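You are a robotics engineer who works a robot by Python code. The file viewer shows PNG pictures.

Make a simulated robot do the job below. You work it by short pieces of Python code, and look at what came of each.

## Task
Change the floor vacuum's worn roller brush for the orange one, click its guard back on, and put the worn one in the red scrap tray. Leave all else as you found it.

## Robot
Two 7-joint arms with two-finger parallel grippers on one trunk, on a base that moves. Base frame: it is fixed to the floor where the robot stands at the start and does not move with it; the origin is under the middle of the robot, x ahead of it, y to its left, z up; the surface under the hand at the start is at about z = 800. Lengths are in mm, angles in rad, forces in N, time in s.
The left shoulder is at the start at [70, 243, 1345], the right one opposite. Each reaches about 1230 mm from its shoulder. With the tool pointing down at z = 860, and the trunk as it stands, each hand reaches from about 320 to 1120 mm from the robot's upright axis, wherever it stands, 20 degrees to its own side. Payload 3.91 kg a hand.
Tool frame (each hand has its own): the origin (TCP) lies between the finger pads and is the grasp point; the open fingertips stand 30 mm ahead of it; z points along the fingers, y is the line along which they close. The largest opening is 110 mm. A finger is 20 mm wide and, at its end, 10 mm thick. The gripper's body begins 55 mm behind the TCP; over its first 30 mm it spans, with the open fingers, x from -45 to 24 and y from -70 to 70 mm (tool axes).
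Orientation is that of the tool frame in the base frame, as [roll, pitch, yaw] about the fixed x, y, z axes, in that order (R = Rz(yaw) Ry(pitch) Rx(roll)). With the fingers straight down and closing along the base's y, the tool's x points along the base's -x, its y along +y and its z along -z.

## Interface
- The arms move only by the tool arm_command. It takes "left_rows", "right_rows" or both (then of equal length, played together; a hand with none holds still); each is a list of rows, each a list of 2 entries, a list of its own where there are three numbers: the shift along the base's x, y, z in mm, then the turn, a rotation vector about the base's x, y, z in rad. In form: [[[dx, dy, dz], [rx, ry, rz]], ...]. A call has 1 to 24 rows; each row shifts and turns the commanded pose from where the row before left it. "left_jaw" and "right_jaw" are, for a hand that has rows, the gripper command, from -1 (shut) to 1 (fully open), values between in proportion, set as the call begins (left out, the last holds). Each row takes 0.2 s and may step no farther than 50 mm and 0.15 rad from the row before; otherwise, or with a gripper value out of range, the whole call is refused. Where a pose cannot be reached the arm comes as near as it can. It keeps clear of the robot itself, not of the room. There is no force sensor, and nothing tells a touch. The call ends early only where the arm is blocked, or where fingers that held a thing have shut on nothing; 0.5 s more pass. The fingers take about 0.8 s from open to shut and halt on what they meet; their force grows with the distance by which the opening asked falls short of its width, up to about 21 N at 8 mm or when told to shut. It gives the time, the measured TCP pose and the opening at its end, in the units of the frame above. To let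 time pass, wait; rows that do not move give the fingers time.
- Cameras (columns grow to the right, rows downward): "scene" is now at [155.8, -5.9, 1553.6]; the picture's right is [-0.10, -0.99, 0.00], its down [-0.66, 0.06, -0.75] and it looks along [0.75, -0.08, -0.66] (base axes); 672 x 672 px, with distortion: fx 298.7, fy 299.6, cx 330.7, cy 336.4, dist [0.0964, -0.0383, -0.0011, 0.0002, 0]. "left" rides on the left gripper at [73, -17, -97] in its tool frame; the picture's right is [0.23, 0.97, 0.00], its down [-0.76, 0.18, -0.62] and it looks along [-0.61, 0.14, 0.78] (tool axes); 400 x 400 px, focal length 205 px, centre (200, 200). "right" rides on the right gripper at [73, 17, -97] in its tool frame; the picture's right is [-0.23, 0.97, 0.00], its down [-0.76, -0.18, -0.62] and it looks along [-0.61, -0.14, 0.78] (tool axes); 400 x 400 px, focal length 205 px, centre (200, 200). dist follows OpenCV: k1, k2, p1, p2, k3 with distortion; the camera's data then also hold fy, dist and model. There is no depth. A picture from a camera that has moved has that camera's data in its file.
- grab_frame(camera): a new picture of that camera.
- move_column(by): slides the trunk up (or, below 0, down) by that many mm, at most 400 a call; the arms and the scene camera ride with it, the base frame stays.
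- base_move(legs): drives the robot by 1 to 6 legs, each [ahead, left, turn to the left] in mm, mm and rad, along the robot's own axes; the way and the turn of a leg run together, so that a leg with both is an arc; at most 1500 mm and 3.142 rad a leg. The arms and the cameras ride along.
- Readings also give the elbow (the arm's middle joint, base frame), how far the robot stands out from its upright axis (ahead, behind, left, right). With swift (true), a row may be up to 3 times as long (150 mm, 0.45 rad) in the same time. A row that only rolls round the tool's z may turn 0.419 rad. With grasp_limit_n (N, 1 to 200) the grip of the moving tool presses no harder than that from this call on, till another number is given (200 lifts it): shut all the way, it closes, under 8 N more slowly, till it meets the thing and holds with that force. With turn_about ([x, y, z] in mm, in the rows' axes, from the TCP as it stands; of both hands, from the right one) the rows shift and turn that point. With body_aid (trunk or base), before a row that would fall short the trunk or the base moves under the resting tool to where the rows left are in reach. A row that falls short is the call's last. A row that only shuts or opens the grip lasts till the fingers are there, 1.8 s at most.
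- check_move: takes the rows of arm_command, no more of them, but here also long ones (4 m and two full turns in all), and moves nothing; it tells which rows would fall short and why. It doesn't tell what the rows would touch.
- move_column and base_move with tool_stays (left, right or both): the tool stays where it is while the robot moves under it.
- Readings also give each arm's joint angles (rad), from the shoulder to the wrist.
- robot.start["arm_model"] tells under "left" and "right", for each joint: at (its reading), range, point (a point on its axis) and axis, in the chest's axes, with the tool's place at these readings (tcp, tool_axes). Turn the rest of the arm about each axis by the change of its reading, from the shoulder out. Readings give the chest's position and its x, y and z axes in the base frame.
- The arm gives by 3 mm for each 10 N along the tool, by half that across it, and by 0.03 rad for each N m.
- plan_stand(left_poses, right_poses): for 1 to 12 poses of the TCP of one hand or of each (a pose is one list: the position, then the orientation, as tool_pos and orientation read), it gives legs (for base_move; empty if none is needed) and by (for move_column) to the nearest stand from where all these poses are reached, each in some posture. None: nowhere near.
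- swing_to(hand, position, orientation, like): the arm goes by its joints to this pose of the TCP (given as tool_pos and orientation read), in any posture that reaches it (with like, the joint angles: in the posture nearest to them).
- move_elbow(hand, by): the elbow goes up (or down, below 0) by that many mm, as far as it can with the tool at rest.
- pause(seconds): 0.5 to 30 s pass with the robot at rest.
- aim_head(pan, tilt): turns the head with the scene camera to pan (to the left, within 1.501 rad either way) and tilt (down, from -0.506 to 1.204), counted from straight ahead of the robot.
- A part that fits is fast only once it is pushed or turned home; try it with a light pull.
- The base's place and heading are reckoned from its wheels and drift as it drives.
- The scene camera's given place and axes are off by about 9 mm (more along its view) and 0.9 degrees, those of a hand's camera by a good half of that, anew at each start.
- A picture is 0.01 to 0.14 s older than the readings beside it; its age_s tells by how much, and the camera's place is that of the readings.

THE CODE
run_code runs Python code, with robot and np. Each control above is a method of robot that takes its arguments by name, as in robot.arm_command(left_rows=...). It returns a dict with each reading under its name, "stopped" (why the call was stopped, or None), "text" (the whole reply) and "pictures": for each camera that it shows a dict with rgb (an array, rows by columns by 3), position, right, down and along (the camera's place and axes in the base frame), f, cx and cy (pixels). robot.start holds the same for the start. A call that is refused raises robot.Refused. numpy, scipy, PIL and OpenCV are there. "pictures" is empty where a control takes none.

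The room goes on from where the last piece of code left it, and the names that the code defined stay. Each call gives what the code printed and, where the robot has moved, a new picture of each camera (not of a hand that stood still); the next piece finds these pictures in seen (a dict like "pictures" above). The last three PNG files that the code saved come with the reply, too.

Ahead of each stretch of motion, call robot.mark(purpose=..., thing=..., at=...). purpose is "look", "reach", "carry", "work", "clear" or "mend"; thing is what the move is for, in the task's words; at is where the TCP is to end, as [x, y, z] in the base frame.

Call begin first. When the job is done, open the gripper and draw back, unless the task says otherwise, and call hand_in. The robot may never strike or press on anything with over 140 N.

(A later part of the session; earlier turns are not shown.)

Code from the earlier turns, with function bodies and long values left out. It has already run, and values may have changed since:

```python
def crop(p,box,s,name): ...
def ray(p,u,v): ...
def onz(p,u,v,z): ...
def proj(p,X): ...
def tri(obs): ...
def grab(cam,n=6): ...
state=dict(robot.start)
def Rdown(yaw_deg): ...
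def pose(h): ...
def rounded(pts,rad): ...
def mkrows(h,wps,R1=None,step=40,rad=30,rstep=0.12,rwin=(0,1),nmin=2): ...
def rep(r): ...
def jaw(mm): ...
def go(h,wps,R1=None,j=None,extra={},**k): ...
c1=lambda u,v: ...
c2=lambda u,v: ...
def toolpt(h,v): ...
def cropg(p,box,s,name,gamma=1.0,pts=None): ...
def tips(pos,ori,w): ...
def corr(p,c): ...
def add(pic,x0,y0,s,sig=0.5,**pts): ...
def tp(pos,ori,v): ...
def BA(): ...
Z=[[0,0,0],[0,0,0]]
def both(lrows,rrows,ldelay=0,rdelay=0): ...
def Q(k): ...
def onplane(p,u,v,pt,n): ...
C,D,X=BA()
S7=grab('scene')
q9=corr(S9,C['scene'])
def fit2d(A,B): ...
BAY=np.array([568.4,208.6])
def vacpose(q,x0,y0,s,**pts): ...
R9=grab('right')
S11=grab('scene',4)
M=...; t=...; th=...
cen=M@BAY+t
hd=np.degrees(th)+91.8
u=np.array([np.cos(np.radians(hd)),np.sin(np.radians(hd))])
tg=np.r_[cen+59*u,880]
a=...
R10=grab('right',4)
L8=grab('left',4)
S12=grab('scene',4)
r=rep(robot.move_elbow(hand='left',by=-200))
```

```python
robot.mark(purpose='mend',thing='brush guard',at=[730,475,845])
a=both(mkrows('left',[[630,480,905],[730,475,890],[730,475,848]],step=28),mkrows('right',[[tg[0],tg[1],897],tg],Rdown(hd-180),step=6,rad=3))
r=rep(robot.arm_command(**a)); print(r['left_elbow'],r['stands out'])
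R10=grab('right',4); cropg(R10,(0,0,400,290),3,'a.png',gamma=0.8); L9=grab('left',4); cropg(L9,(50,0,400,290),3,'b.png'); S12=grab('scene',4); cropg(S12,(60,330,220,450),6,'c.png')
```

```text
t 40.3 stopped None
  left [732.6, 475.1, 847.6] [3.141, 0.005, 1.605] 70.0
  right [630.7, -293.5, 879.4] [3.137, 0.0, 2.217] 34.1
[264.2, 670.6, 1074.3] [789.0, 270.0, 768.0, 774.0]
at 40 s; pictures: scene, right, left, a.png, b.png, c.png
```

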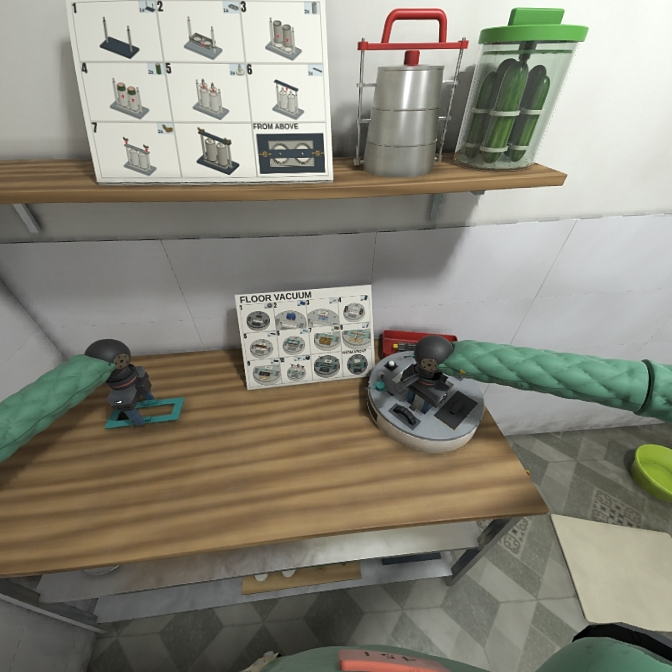

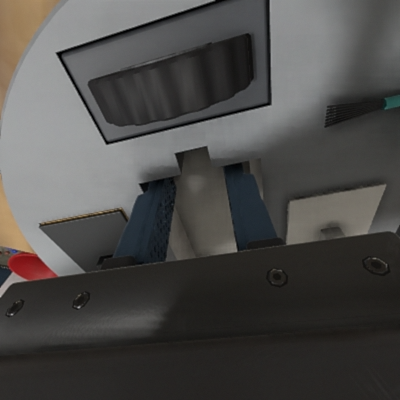

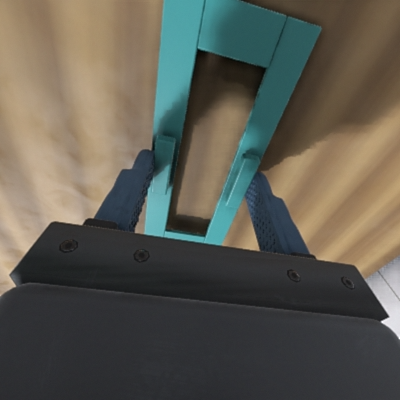

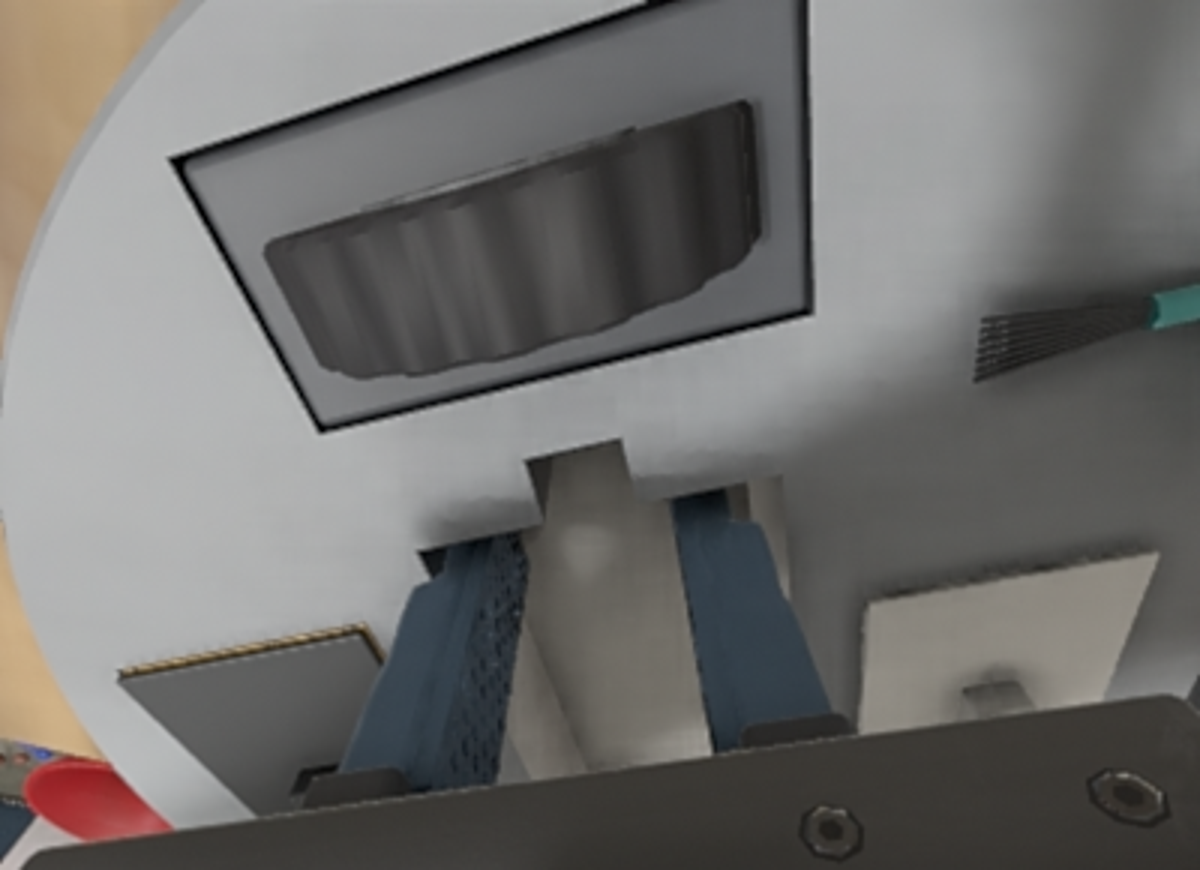

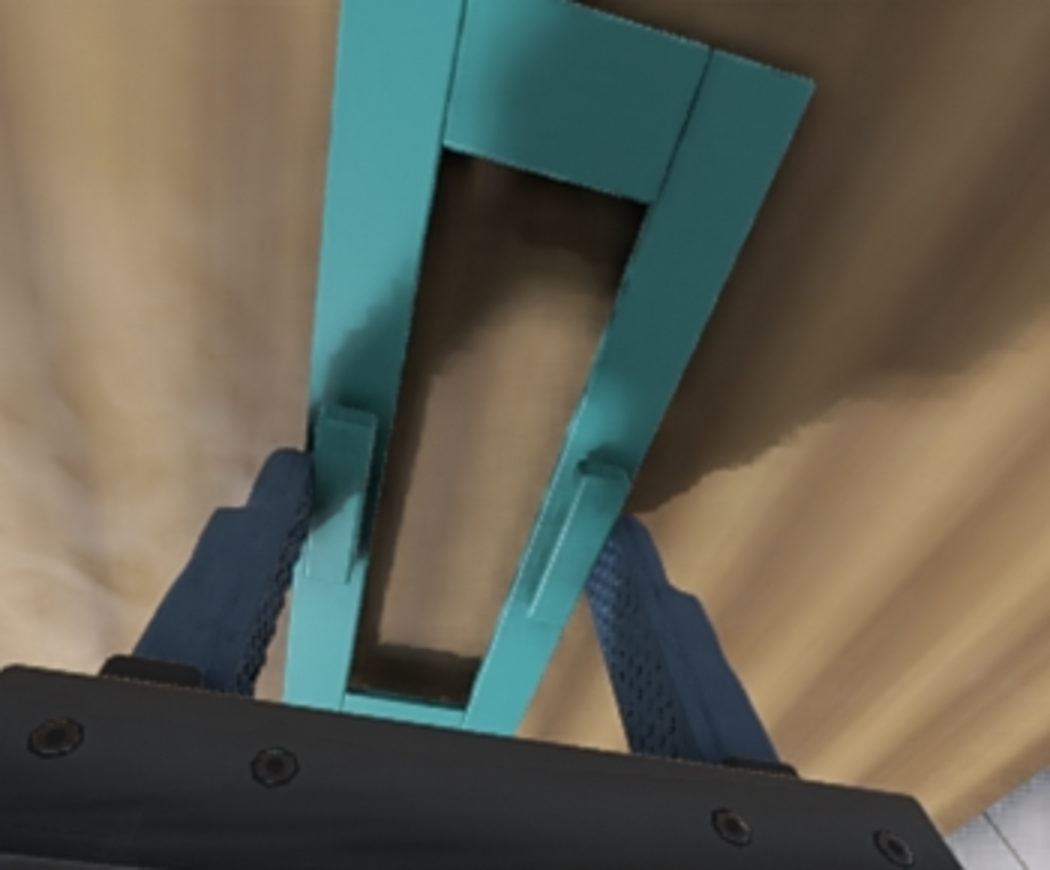

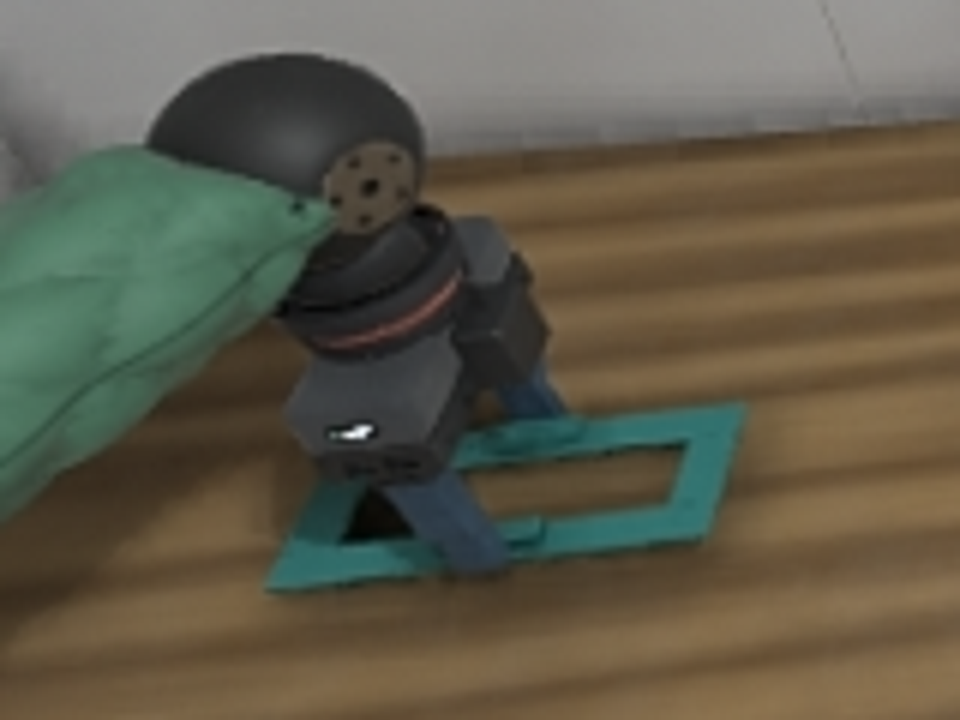

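```python
robot.mark(purpose='mend',thing='brush guard',at=[732,475,837])
a=both([[[0,0,d],[0,0,0]] for d in (-3,-4,-2.5,-1.3)],[[[1,0.7,0],[0,0,0]]]*2)
r=rep(robot.arm_command(**a,right_jaw=jaw(45)))
L10=grab('left',4); cropg(L10,(50,0,400,290),3,'b.png'); S12=grab('scene',4); cropg(S12,(90,380,200,450),8,'c.png')
```

```text
t 41.8 stopped None
  left [731.1, 473.6, 840.8] [3.141, 0.005, 1.605] 70.0
  right [634.3, -293.3, 877.9] [3.137, 0.0, 2.217] 44.9
at 42 s; pictures: scene, right, left, b.png, c.png
```

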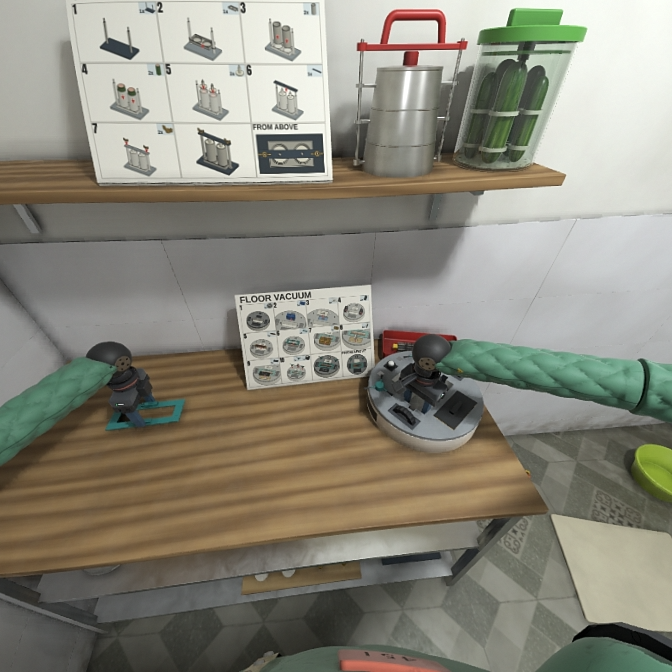

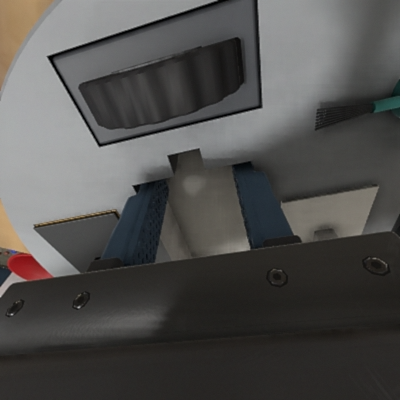

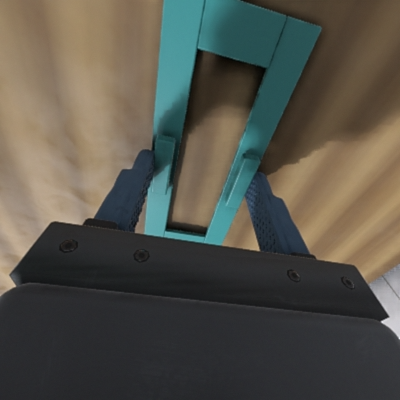

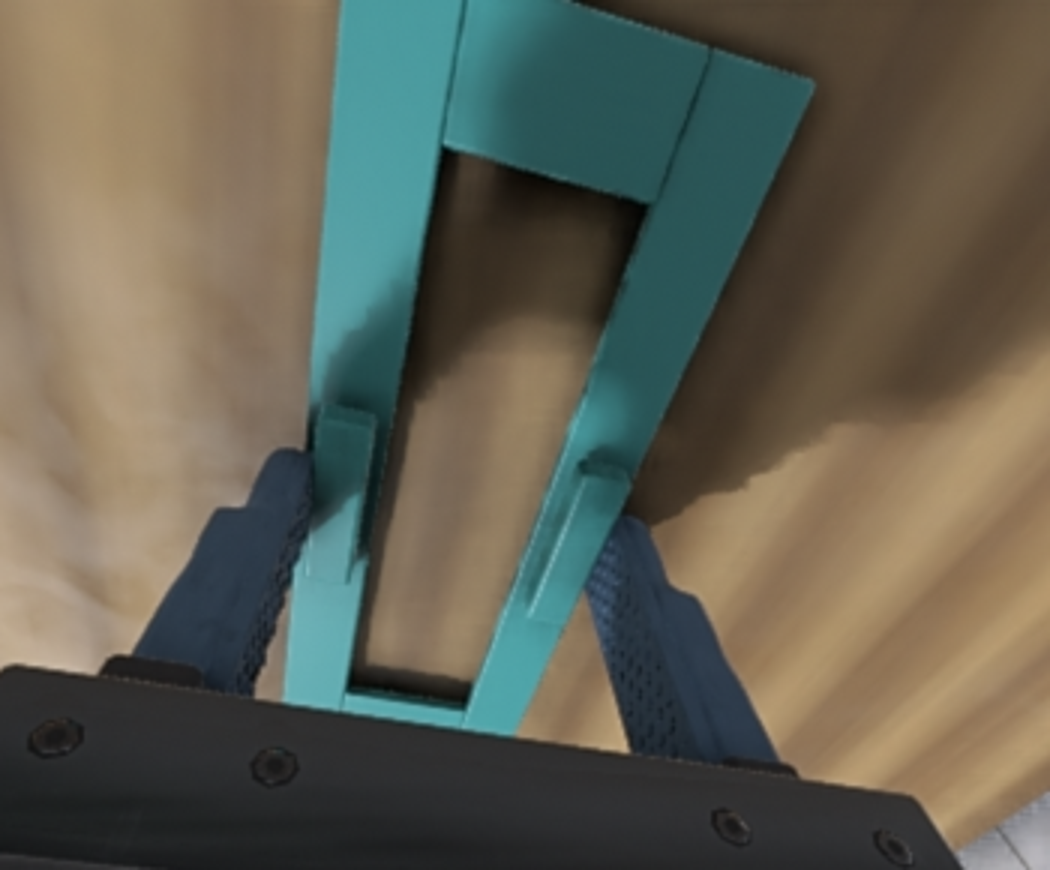

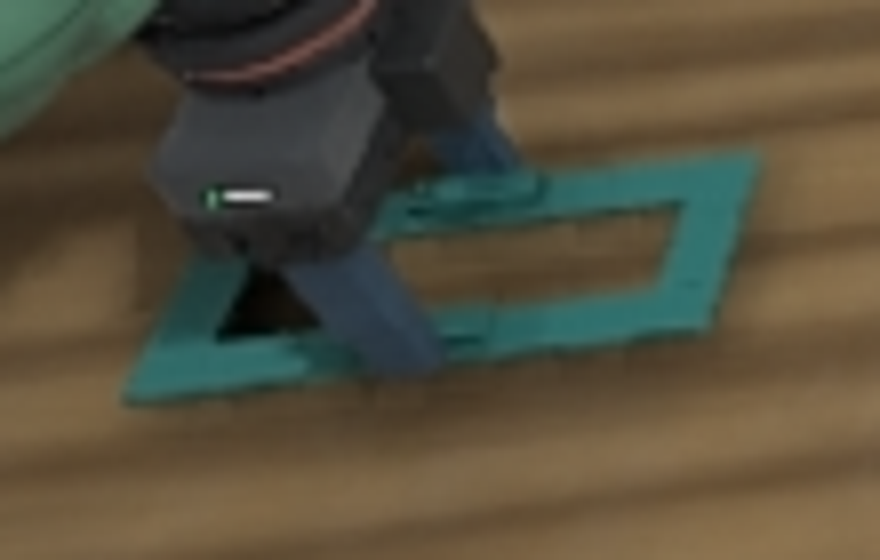

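```python
r=rep(robot.arm_command(left_rows=[[[0,0,-2],[0,0,0]]]*2))
L11=grab('left',4); cropg(L11,(50,0,400,290),3,'a.png')
GP2,GR2=pose('left')
robot.mark(purpose='clear',thing='brush guard',at=[731,474,837])
r=rep(robot.arm_command(left_rows=[Z],left_jaw=jaw(90)))
L12=grab('left',4); cropg(L12,(50,0,400,290),3,'b.png')
# plan the slide of the vacuum: path of the bay's centre and its heading
def slide_rows(n=24):
    p0,R0_=pose('right'); B=np.array([cen,cen+[-110,70],[568.4,-130],BAY])
    tt=np.linspace(0,1,200)[:,None]; cur=(1-tt)**3*B[0]+3*tt*(1-tt)**2*B[1]+3*tt**2*(1-tt)*B[2]+tt**3*B[3]
    s=np.r_[0,np.cumsum(np.linalg.norm(np.diff(cur,axis=0),axis=1))]
    t=(np.arange(n)+.5)/n; w=np.minimum(1,np.minimum(t,1-t)/0.2); f=np.cumsum(w)/w.sum()
    c=np.stack([np.interp(f*s[-1],s,cur[:,k]) for k in range(2)],1); g=np.clip(f/0.7,0,1); g=1-(1-g)**1.5
    h=np.radians(hd+(91.8-hd)*g); P_=np.c_[c+66*np.c_[np.cos(h),np.sin(h)],np.full(n,879.)]
    vc=c+16*np.c_[np.sin(h),-np.cos(h)]
    print('gap to sheet corner',(np.linalg.norm(vc-onz(q9,225+868/6,275+608/6,800)[:2],axis=1)-160)[:10], 'max x',(vc[:,0]+160)[:14])
    d=np.diff(np.vstack([p0,P_]),axis=0); dh=np.diff(np.r_[np.radians(hd),h])
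    return [[a.tolist(),[0,0,float(b)]] for a,b in zip(d,dh)]
rows=slide_rows(); print(robot.check_move(right_rows=rows)['text']); print(onz(q9,225+868/6,275+608/6,800),onz(q9,225+136/6,275+690/6,800))
```

```text
t 42.3 stopped None
  left [731.1, 473.6, 840.8] [3.139, 0.005, 1.605] 70.0
  right [634.3, -293.5, 878.1] [3.137, 0.0, 2.217] 45.2
t 43.3 stopped None
  left [730.5, 474.3, 833.7] [-3.141, 0.007, 1.603] 89.8
  right [634.4, -293.3, 878.0] [3.139, 0.0, 2.217] 44.9
gap to sheet corner [22.  23.8 26.7 30.5 34.6 38.4 42.5 47.8 55.1 64.6] max x [840.5 832.9 820.9 805.7 789.4 775.9 766.1 759.2 754.3 750.8 748.4 746.8
 745.7 745. ]
every row is in reach
[ 807. -200.  800.] [792.1 199.9 800. ]
at 43 s; pictures: scene, left, a.png, b.png
```

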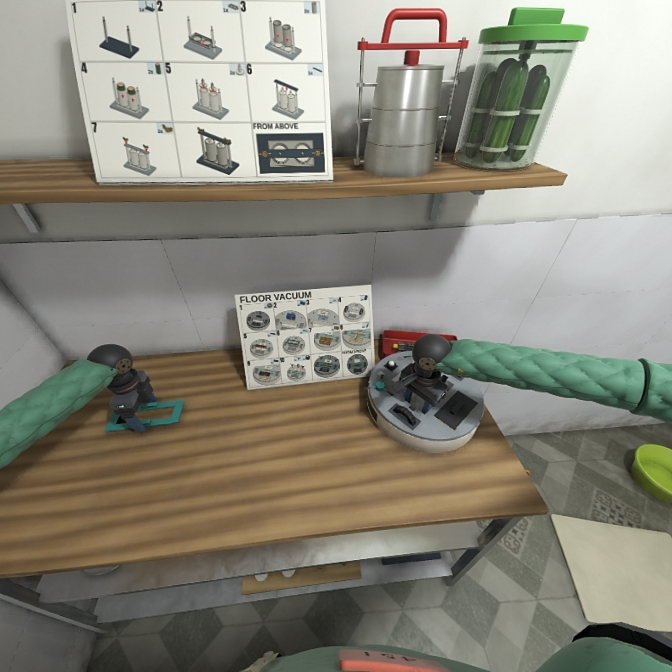

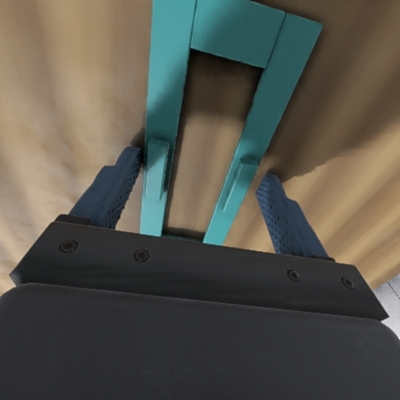

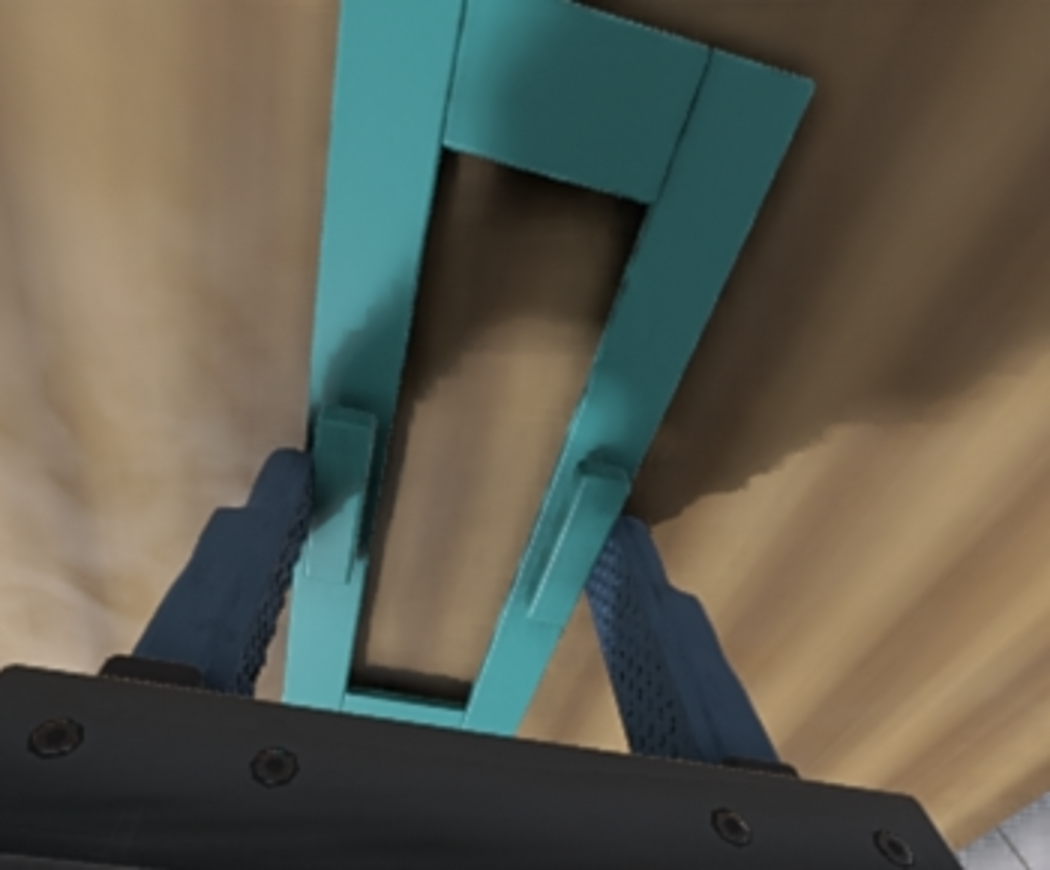

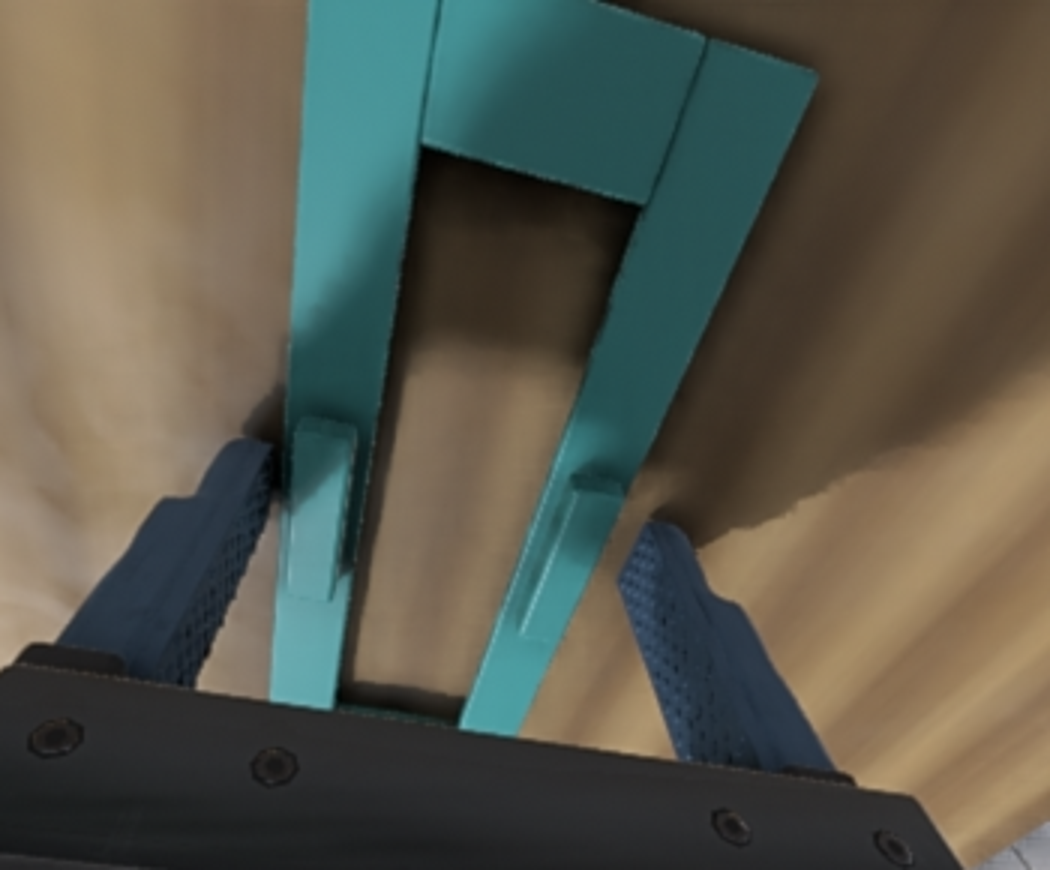

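```python
robot.mark(purpose='mend',thing='floor vacuum',at=[566,274,879])
a=both(mkrows('left',[[730.5,474,900],[725,480,975]],step=25),rows[:10])
r=rep(robot.arm_command(**a)); print(r['left_elbow'],r['stands out'])
R11=grab('right',4); cropg(R11,(0,0,400,290),3,'a.png',gamma=0.8)
```

```text
t 45.9 stopped None
  left [723.3, 480.6, 974.5] [-3.141, 0.007, 1.603] 89.8
  right [564.1, -78.6, 880.4] [-3.139, 0.005, 1.777] 45.0
[264.4, 695.1, 1121.7] [785.0, 270.0, 795.0, 643.0]
at 46 s; pictures: scene, right, left, a.png
```

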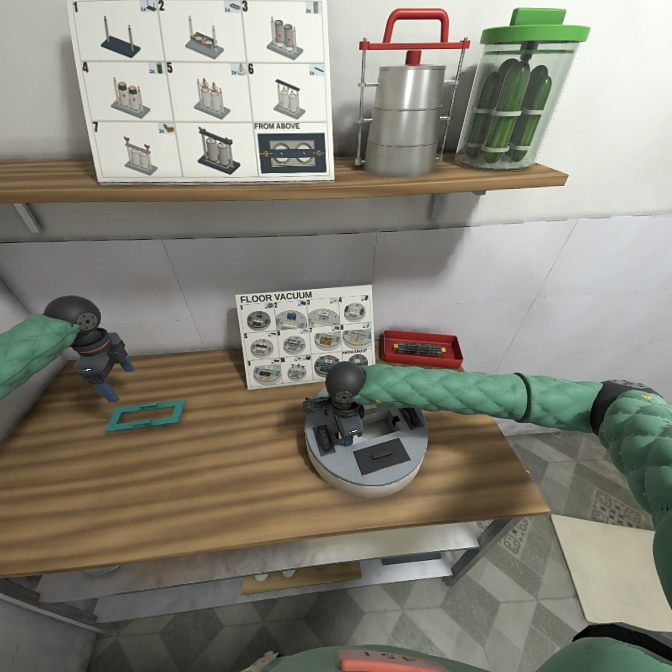

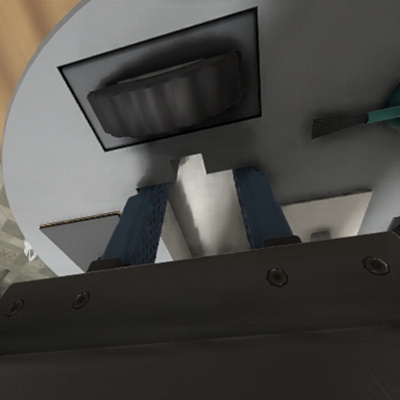

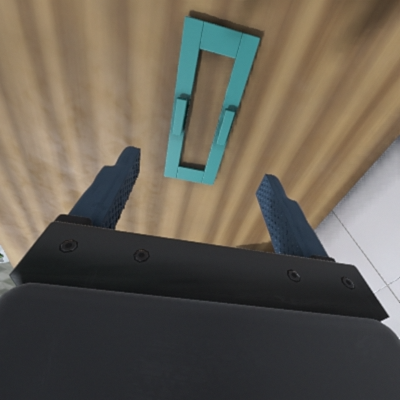

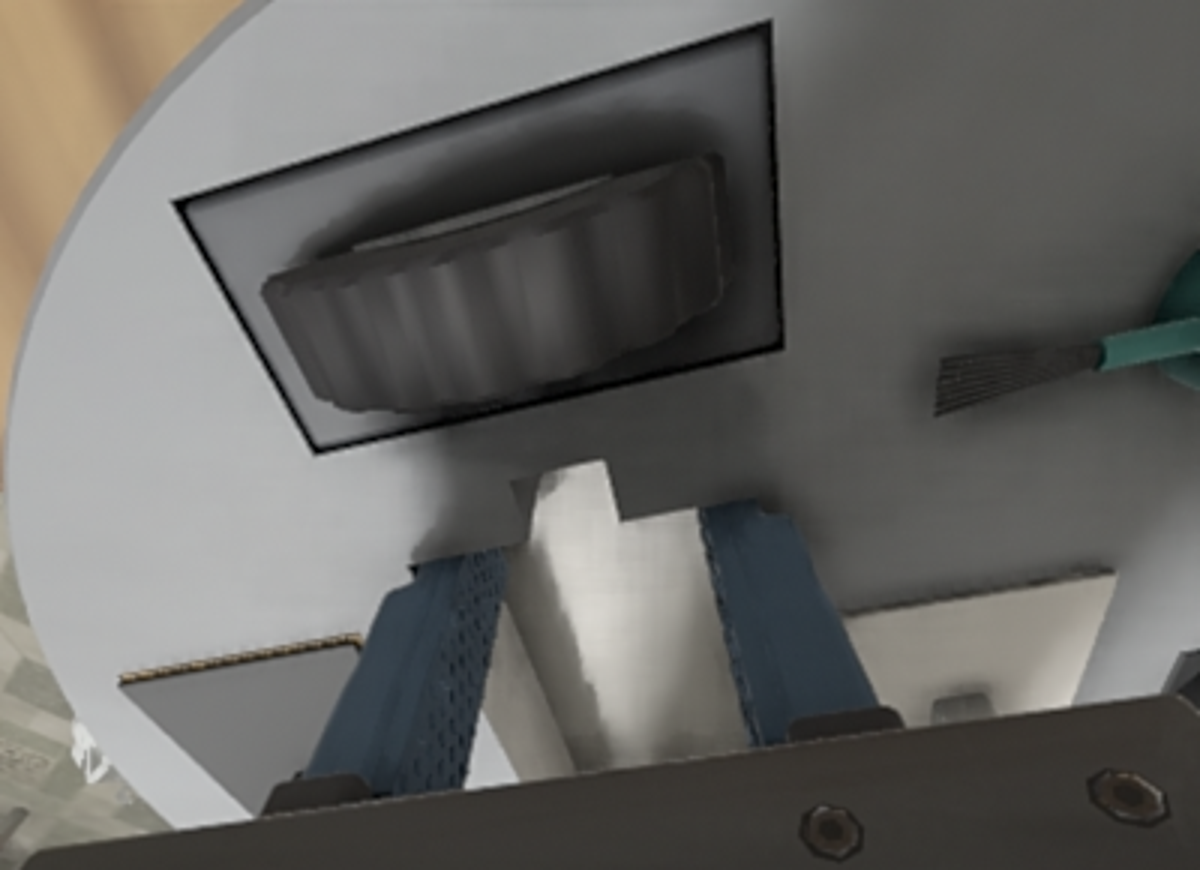

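```python
r=rep(robot.arm_command(right_rows=rows[10:]))
if r['stopped'] is None:
    robot.mark(purpose='clear',thing='floor vacuum',at=[566,268,975])
    r=rep(robot.arm_command(right_rows=[[[0,-2,0],[0,0,0]],[[0,-3,0],[0,0,0]],[[0,-2,3],[0,0,0]]]+[[[0,-1,d],[0,0,0]] for d in (10,20,28,25,10)],right_jaw=jaw(30)))
R12=grab('right'); cropg(R12,(0,0,400,290),3,'a.png',gamma=0.8); S13=grab('scene'); cropg(S13,(145,370,315,530),6,'b.png'); cropg(seen['scene'],(360,310,480,390),8,'c.png'); S12b=seen['scene']
```

```text
t 49.0 stopped None
  left [723.6, 480.8, 974.1] [-3.141, 0.007, 1.603] 89.8
  right [568.6, 275.4, 877.6] [-3.141, 0.006, 1.599] 45.0
t 51.7 stopped None
  left [724.8, 481.1, 974.3] [-3.141, 0.007, 1.603] 89.8
  right [567.7, 265.2, 976.7] [-3.14, 0.003, 1.6] 30.0
at 52 s; pictures: scene, right, a.png, b.png, c.png
```

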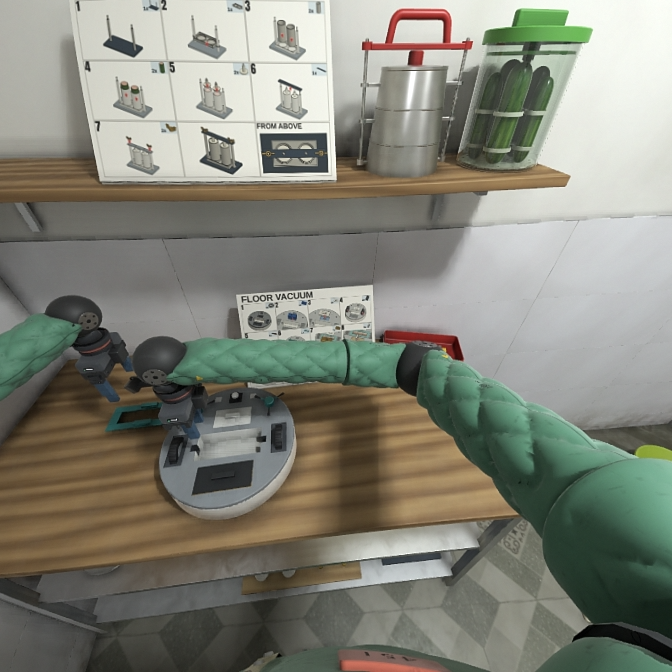

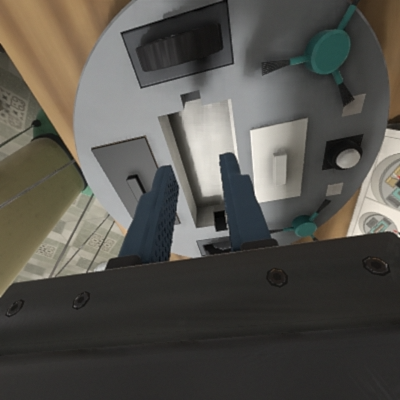

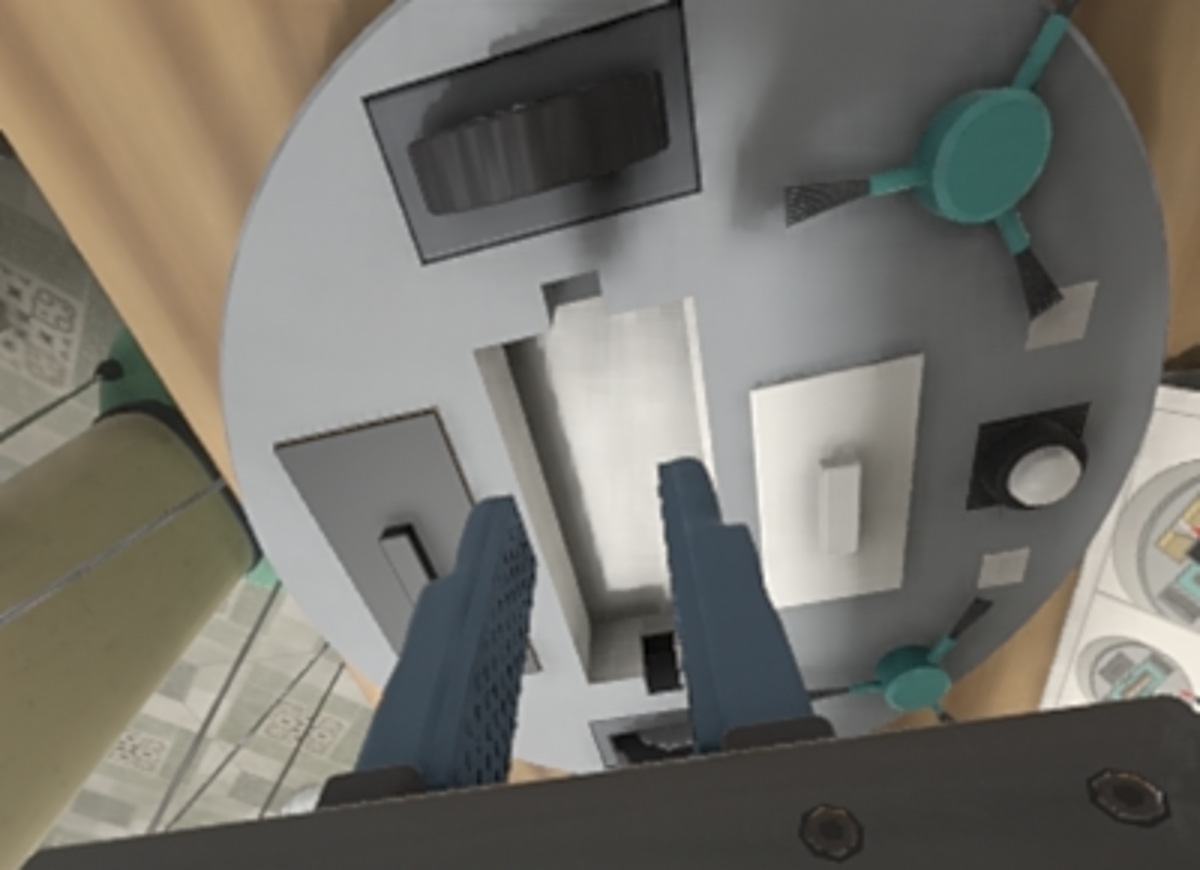

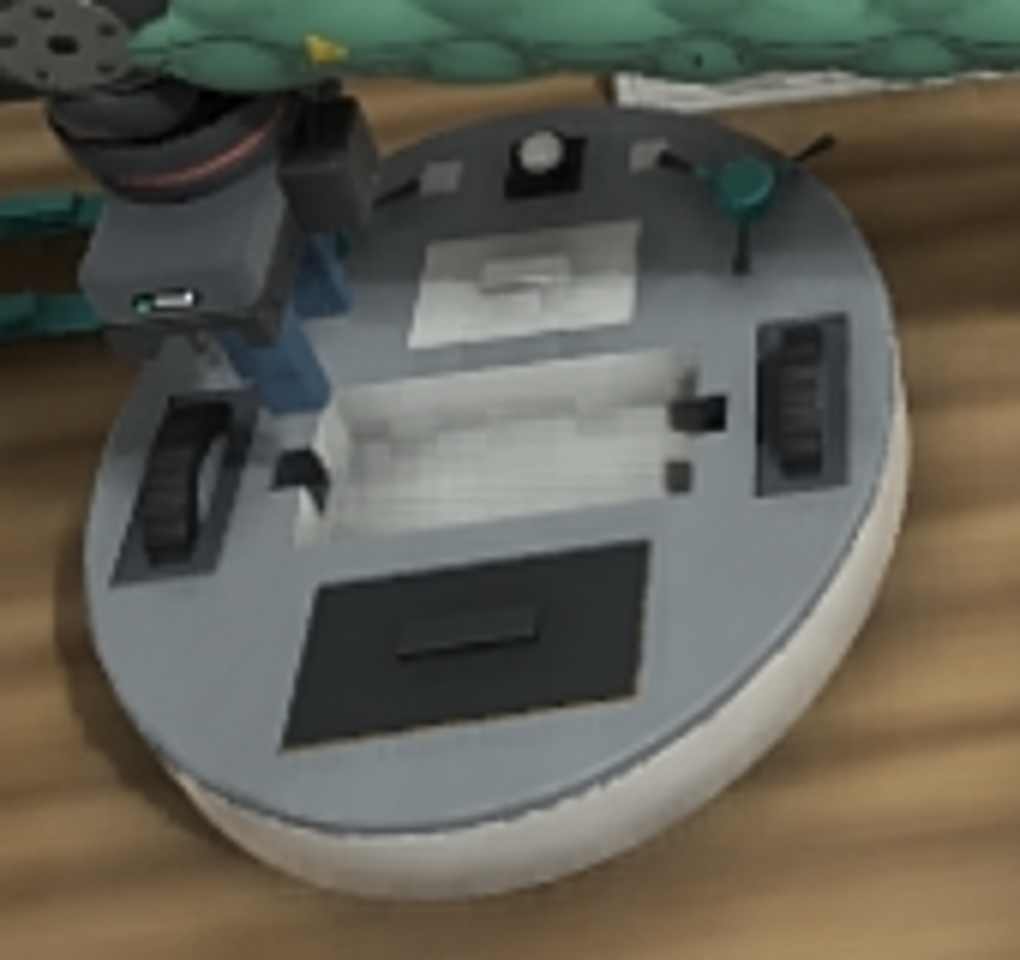

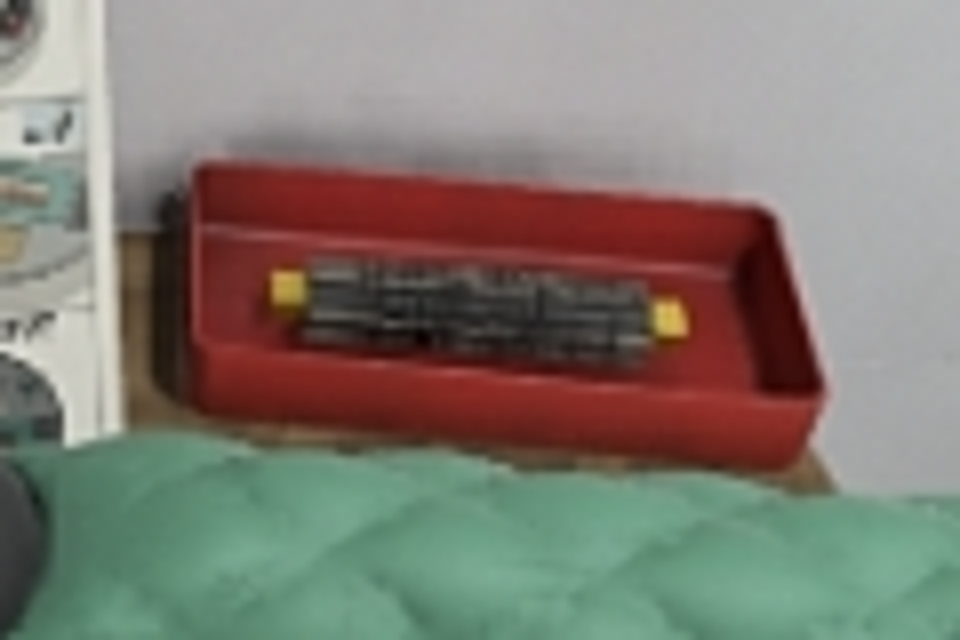

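```python
vacpose(corr(R12,C['right']),0,0,3,b_nl=(473,350),b_fl=(693,296),b_nr=(587,684),wl_no=(362,99),wl_fi=(701,191),wl_ni=(423,265),dk1=(435,411),dk3=(274,447),wh1=(751,391),wh4=(923,355),wh3=(901,587))
qq=corr(S12b,C['scene']); A_=onz(qq,360+196/8,310+345/8,839); B_=onz(qq,360+825/8,310+396/8,839)
mid=(A_+B_)/2; ang=np.degrees(np.arctan2(-(A_-B_)[0],(A_-B_)[1])); print(A_,B_,mid,ang)
q7s=corr(S7,C['scene']); print('orig far',onz(q7s,360+128/7,320+163/7,839),onz(q7s,360+615/7,320+125/7,839),'now far',onz(qq,360+196/8,310+162/8,839),onz(qq,360+772/8,310+207/8,839))
robot.mark(purpose='mend',thing='red scrap tray',at=[mid[0],mid[1],905])
r=go('right',[[620,-50,975],[mid[0]-30,mid[1],965],[mid[0],mid[1],905]],Rdown(-90+ang),step=48,rad=90)
R13=grab('right',4); cropg(R13,(0,0,400,290),3,'a.png',gamma=0.8,pts=proj(corr(R13,C['right']),[A_+(B_-A_)*t for t in np.linspace(0,1,11)]))
```

```text
turn -0.39 bay [567.7 210. ] err [0.1 0.5 0.5 0.5 0.6 0.1 0.7 1.  0.4 0.7 0.4]
[ 872.1 -261.1  839. ] [ 816.1 -510.8  839. ] [ 844.1 -386.   839. ] -12.636437821944686
orig far [ 922.8 -250.1  839. ] [ 925.4 -503.2  839. ] now far [ 992.6 -289.9  839. ] [ 933.4 -538.8  839. ]
t 56.0 stopped None
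  left [724.6, 480.6, 974.8] [-3.141, 0.007, 1.603] 89.8
  right [844.3, -386.2, 903.1] [3.138, -0.002, 1.352] 30.0
at 56 s; pictures: scene, right, a.png
```

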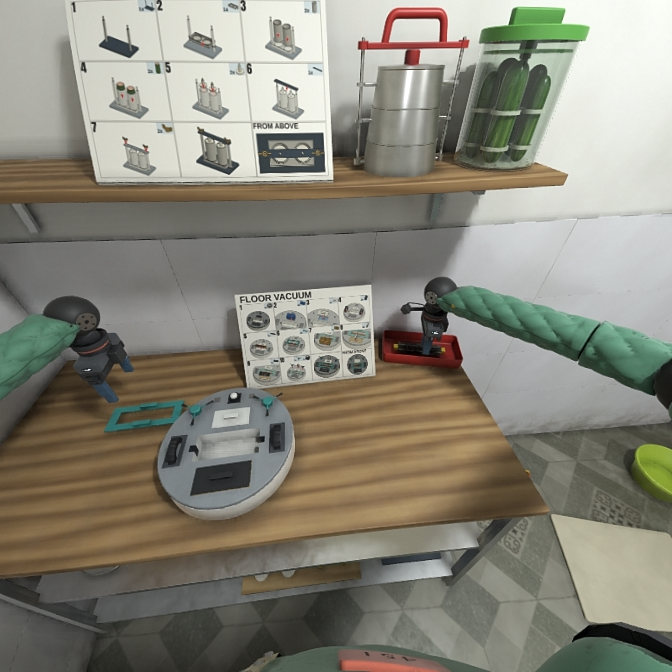

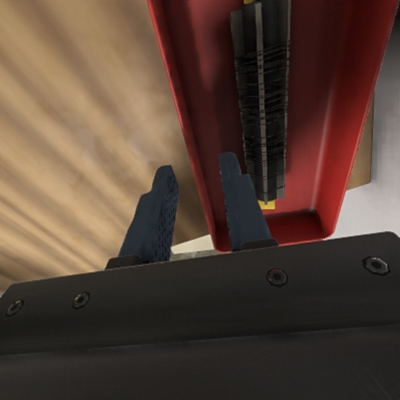

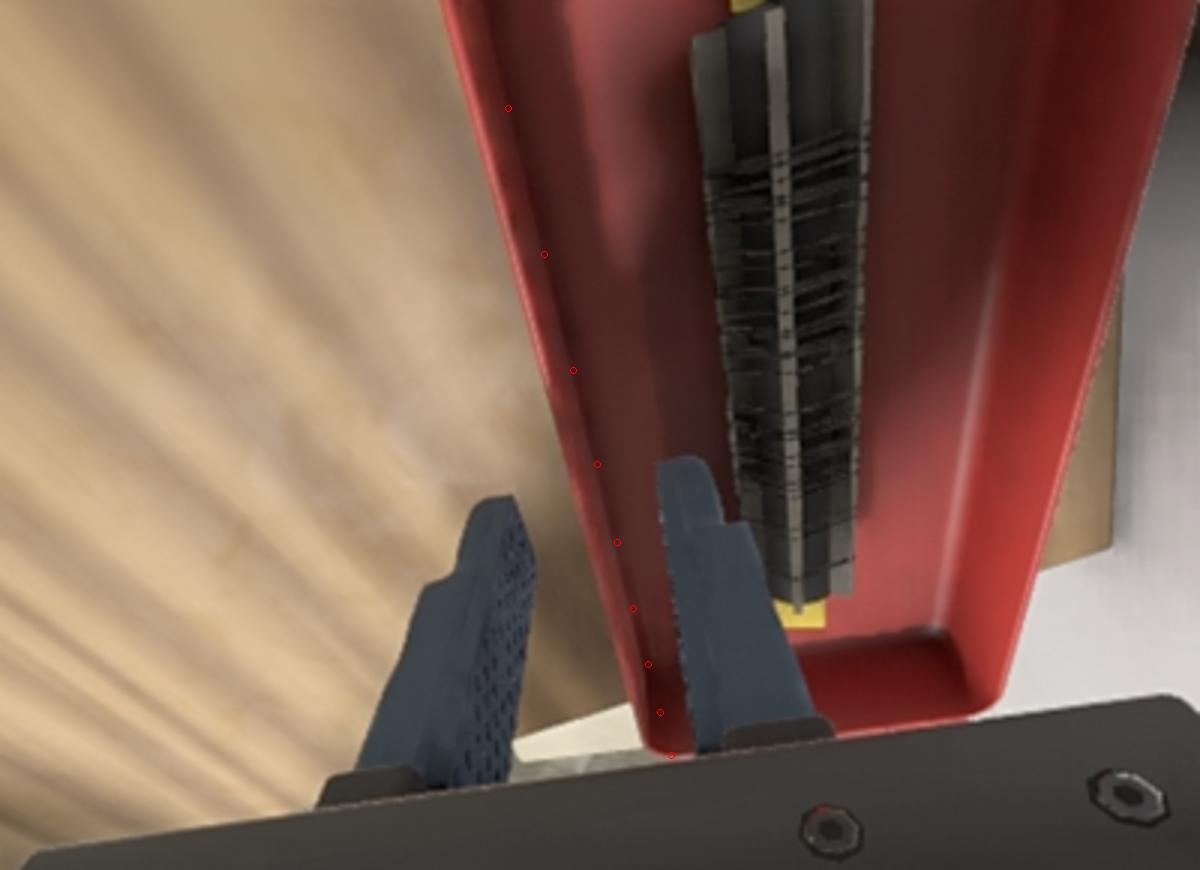

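```python
robot.mark(purpose='mend',thing='red scrap tray',at=[792,-373,856])
r=go('right',[[838.5,-385,880],[838.5,-385,856]],step=12,rad=10)
r=rep(robot.arm_command(right_rows=[Z],right_jaw=-1))
p,R=pose('right')
r=go('right',[p+[-46,11.5,0]],Rdown(-89),step=9,rstep=0.045)
r=rep(robot.arm_command(right_rows=[Z],right_jaw=jaw(30)))
robot.mark(purpose='clear',thing='red scrap tray',at=[520,-200,1050])
p,R=pose('right')
a=both(mkrows('left',[[640,300,1050],[560,220,1060]],step=35),mkrows('right',[p+[0,0,90],[560,-200,1050]],step=35,rad=40))
print(robot.check_move(**a)['text'])
S14=grab('scene',4); cropg(S14,(360,310,480,390),8,'c.png')
```

```text
t 57.5 stopped None
  left [724.9, 480.6, 974.5] [-3.141, 0.007, 1.603] 89.8
  right [837.9, -387.5, 855.9] [3.137, 0.0, 1.352] 30.0
t 58.3 stopped None
  left [724.8, 480.7, 974.4] [-3.141, 0.007, 1.603] 89.8
  right [838.0, -386.8, 857.3] [3.139, 0.0, 1.349] 2.3
t 60.2 stopped None
  left [724.7, 480.7, 974.5] [-3.141, 0.007, 1.603] 89.8
  right [794.0, -377.2, 856.8] [3.14, -0.001, 1.59] 2.3
t 61.1 stopped None
  left [724.8, 480.6, 974.7] [-3.141, 0.007, 1.603] 89.8
  right [792.9, -377.2, 855.2] [-3.141, -0.001, 1.59] 30.4
every row is in reach
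at 61 s; pictures: scene, right, c.png
```

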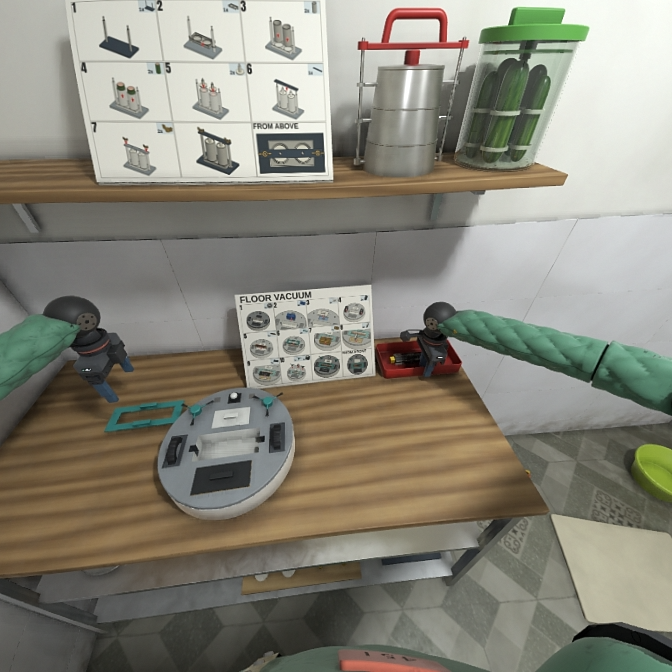

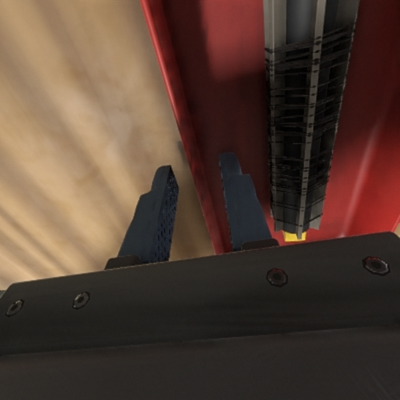

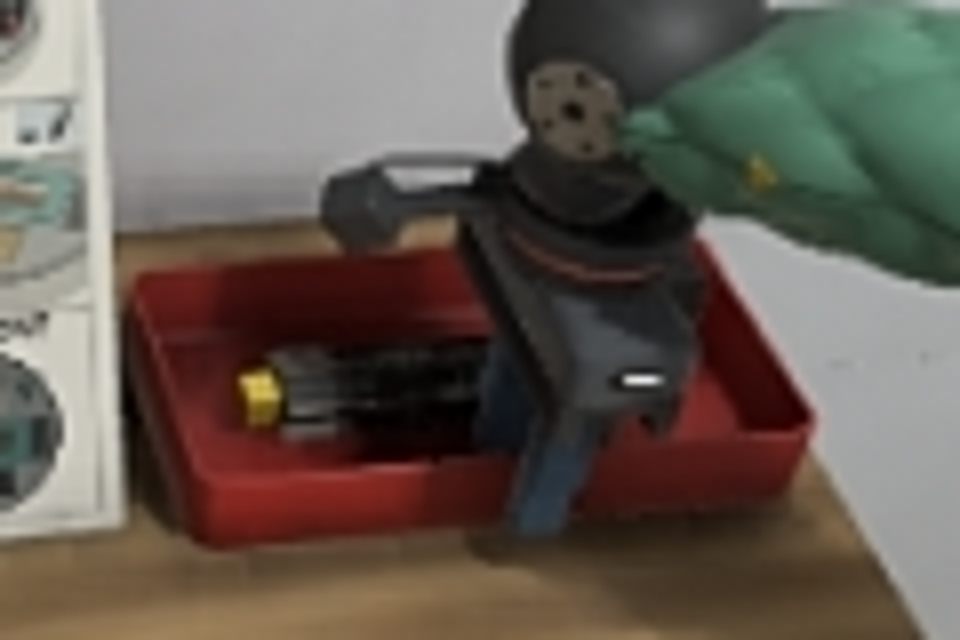

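```python
r=rep(robot.arm_command(**a))
SREF=grab('scene')
robot.mark(purpose='look',thing='orange roller brush',at=state['right_tool_pos'])
r=rep(robot.aim_head(pan=-1.4,tilt=0.85)); print(r['text'])
S15=grab('scene',4); cropg(S15,(0,0,672,672),1.7,'a.png')
```

```text
t 65.0 stopped None
  left [559.3, 219.7, 1058.4] [3.14, 0.006, 1.604] 89.8
  right [559.8, -198.2, 1050.3] [-3.141, -0.001, 1.59] 30.4
t 66.8 stopped None
  left [559.3, 219.5, 1058.5] [3.141, 0.007, 1.604] 89.8
  right [559.8, -198.3, 1050.4] [-3.141, -0.001, 1.59] 30.4
t: 66.8
left_tool_pos: [559.3, 219.5, 1058.5]
left_orientation: [3.141, 0.007, 1.604]
left_opening: 89.8
left_joint angles: [0.915, 0.965, -1.037, 2.313, 1.279, -1.778, -0.319]
left_elbow: [344.1, 667.4, 1157.6]
right_tool_pos: [559.8, -198.3, 1050.4]
right_orientation: [-3.141, -0.001, 1.59]
right_opening: 30.4
right_joint angles: [1.098, 0.962, -1.271, 2.304, -1.838, 1.674, -0.304]
right_elbow: [377.3, -665.4, 1203.1]
trunk travel left (down, up): [-791.0, 149.0]
robot x, y, heading: [0.9, 1.0, -0.001]
stands out: [619.0, 270.0, 759.0, 752.0]
chest position: [10.8, 0.4, 1345.1]
chest axes: [[1.0, 0.0, -0.0078], [0.0, 1.0, -0.0001], [0.0078, 0.0001, 1.0]]
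head pan, tilt: [-1.398, 0.85]
at 67 s; pictures: scene, right, left, a.png
```

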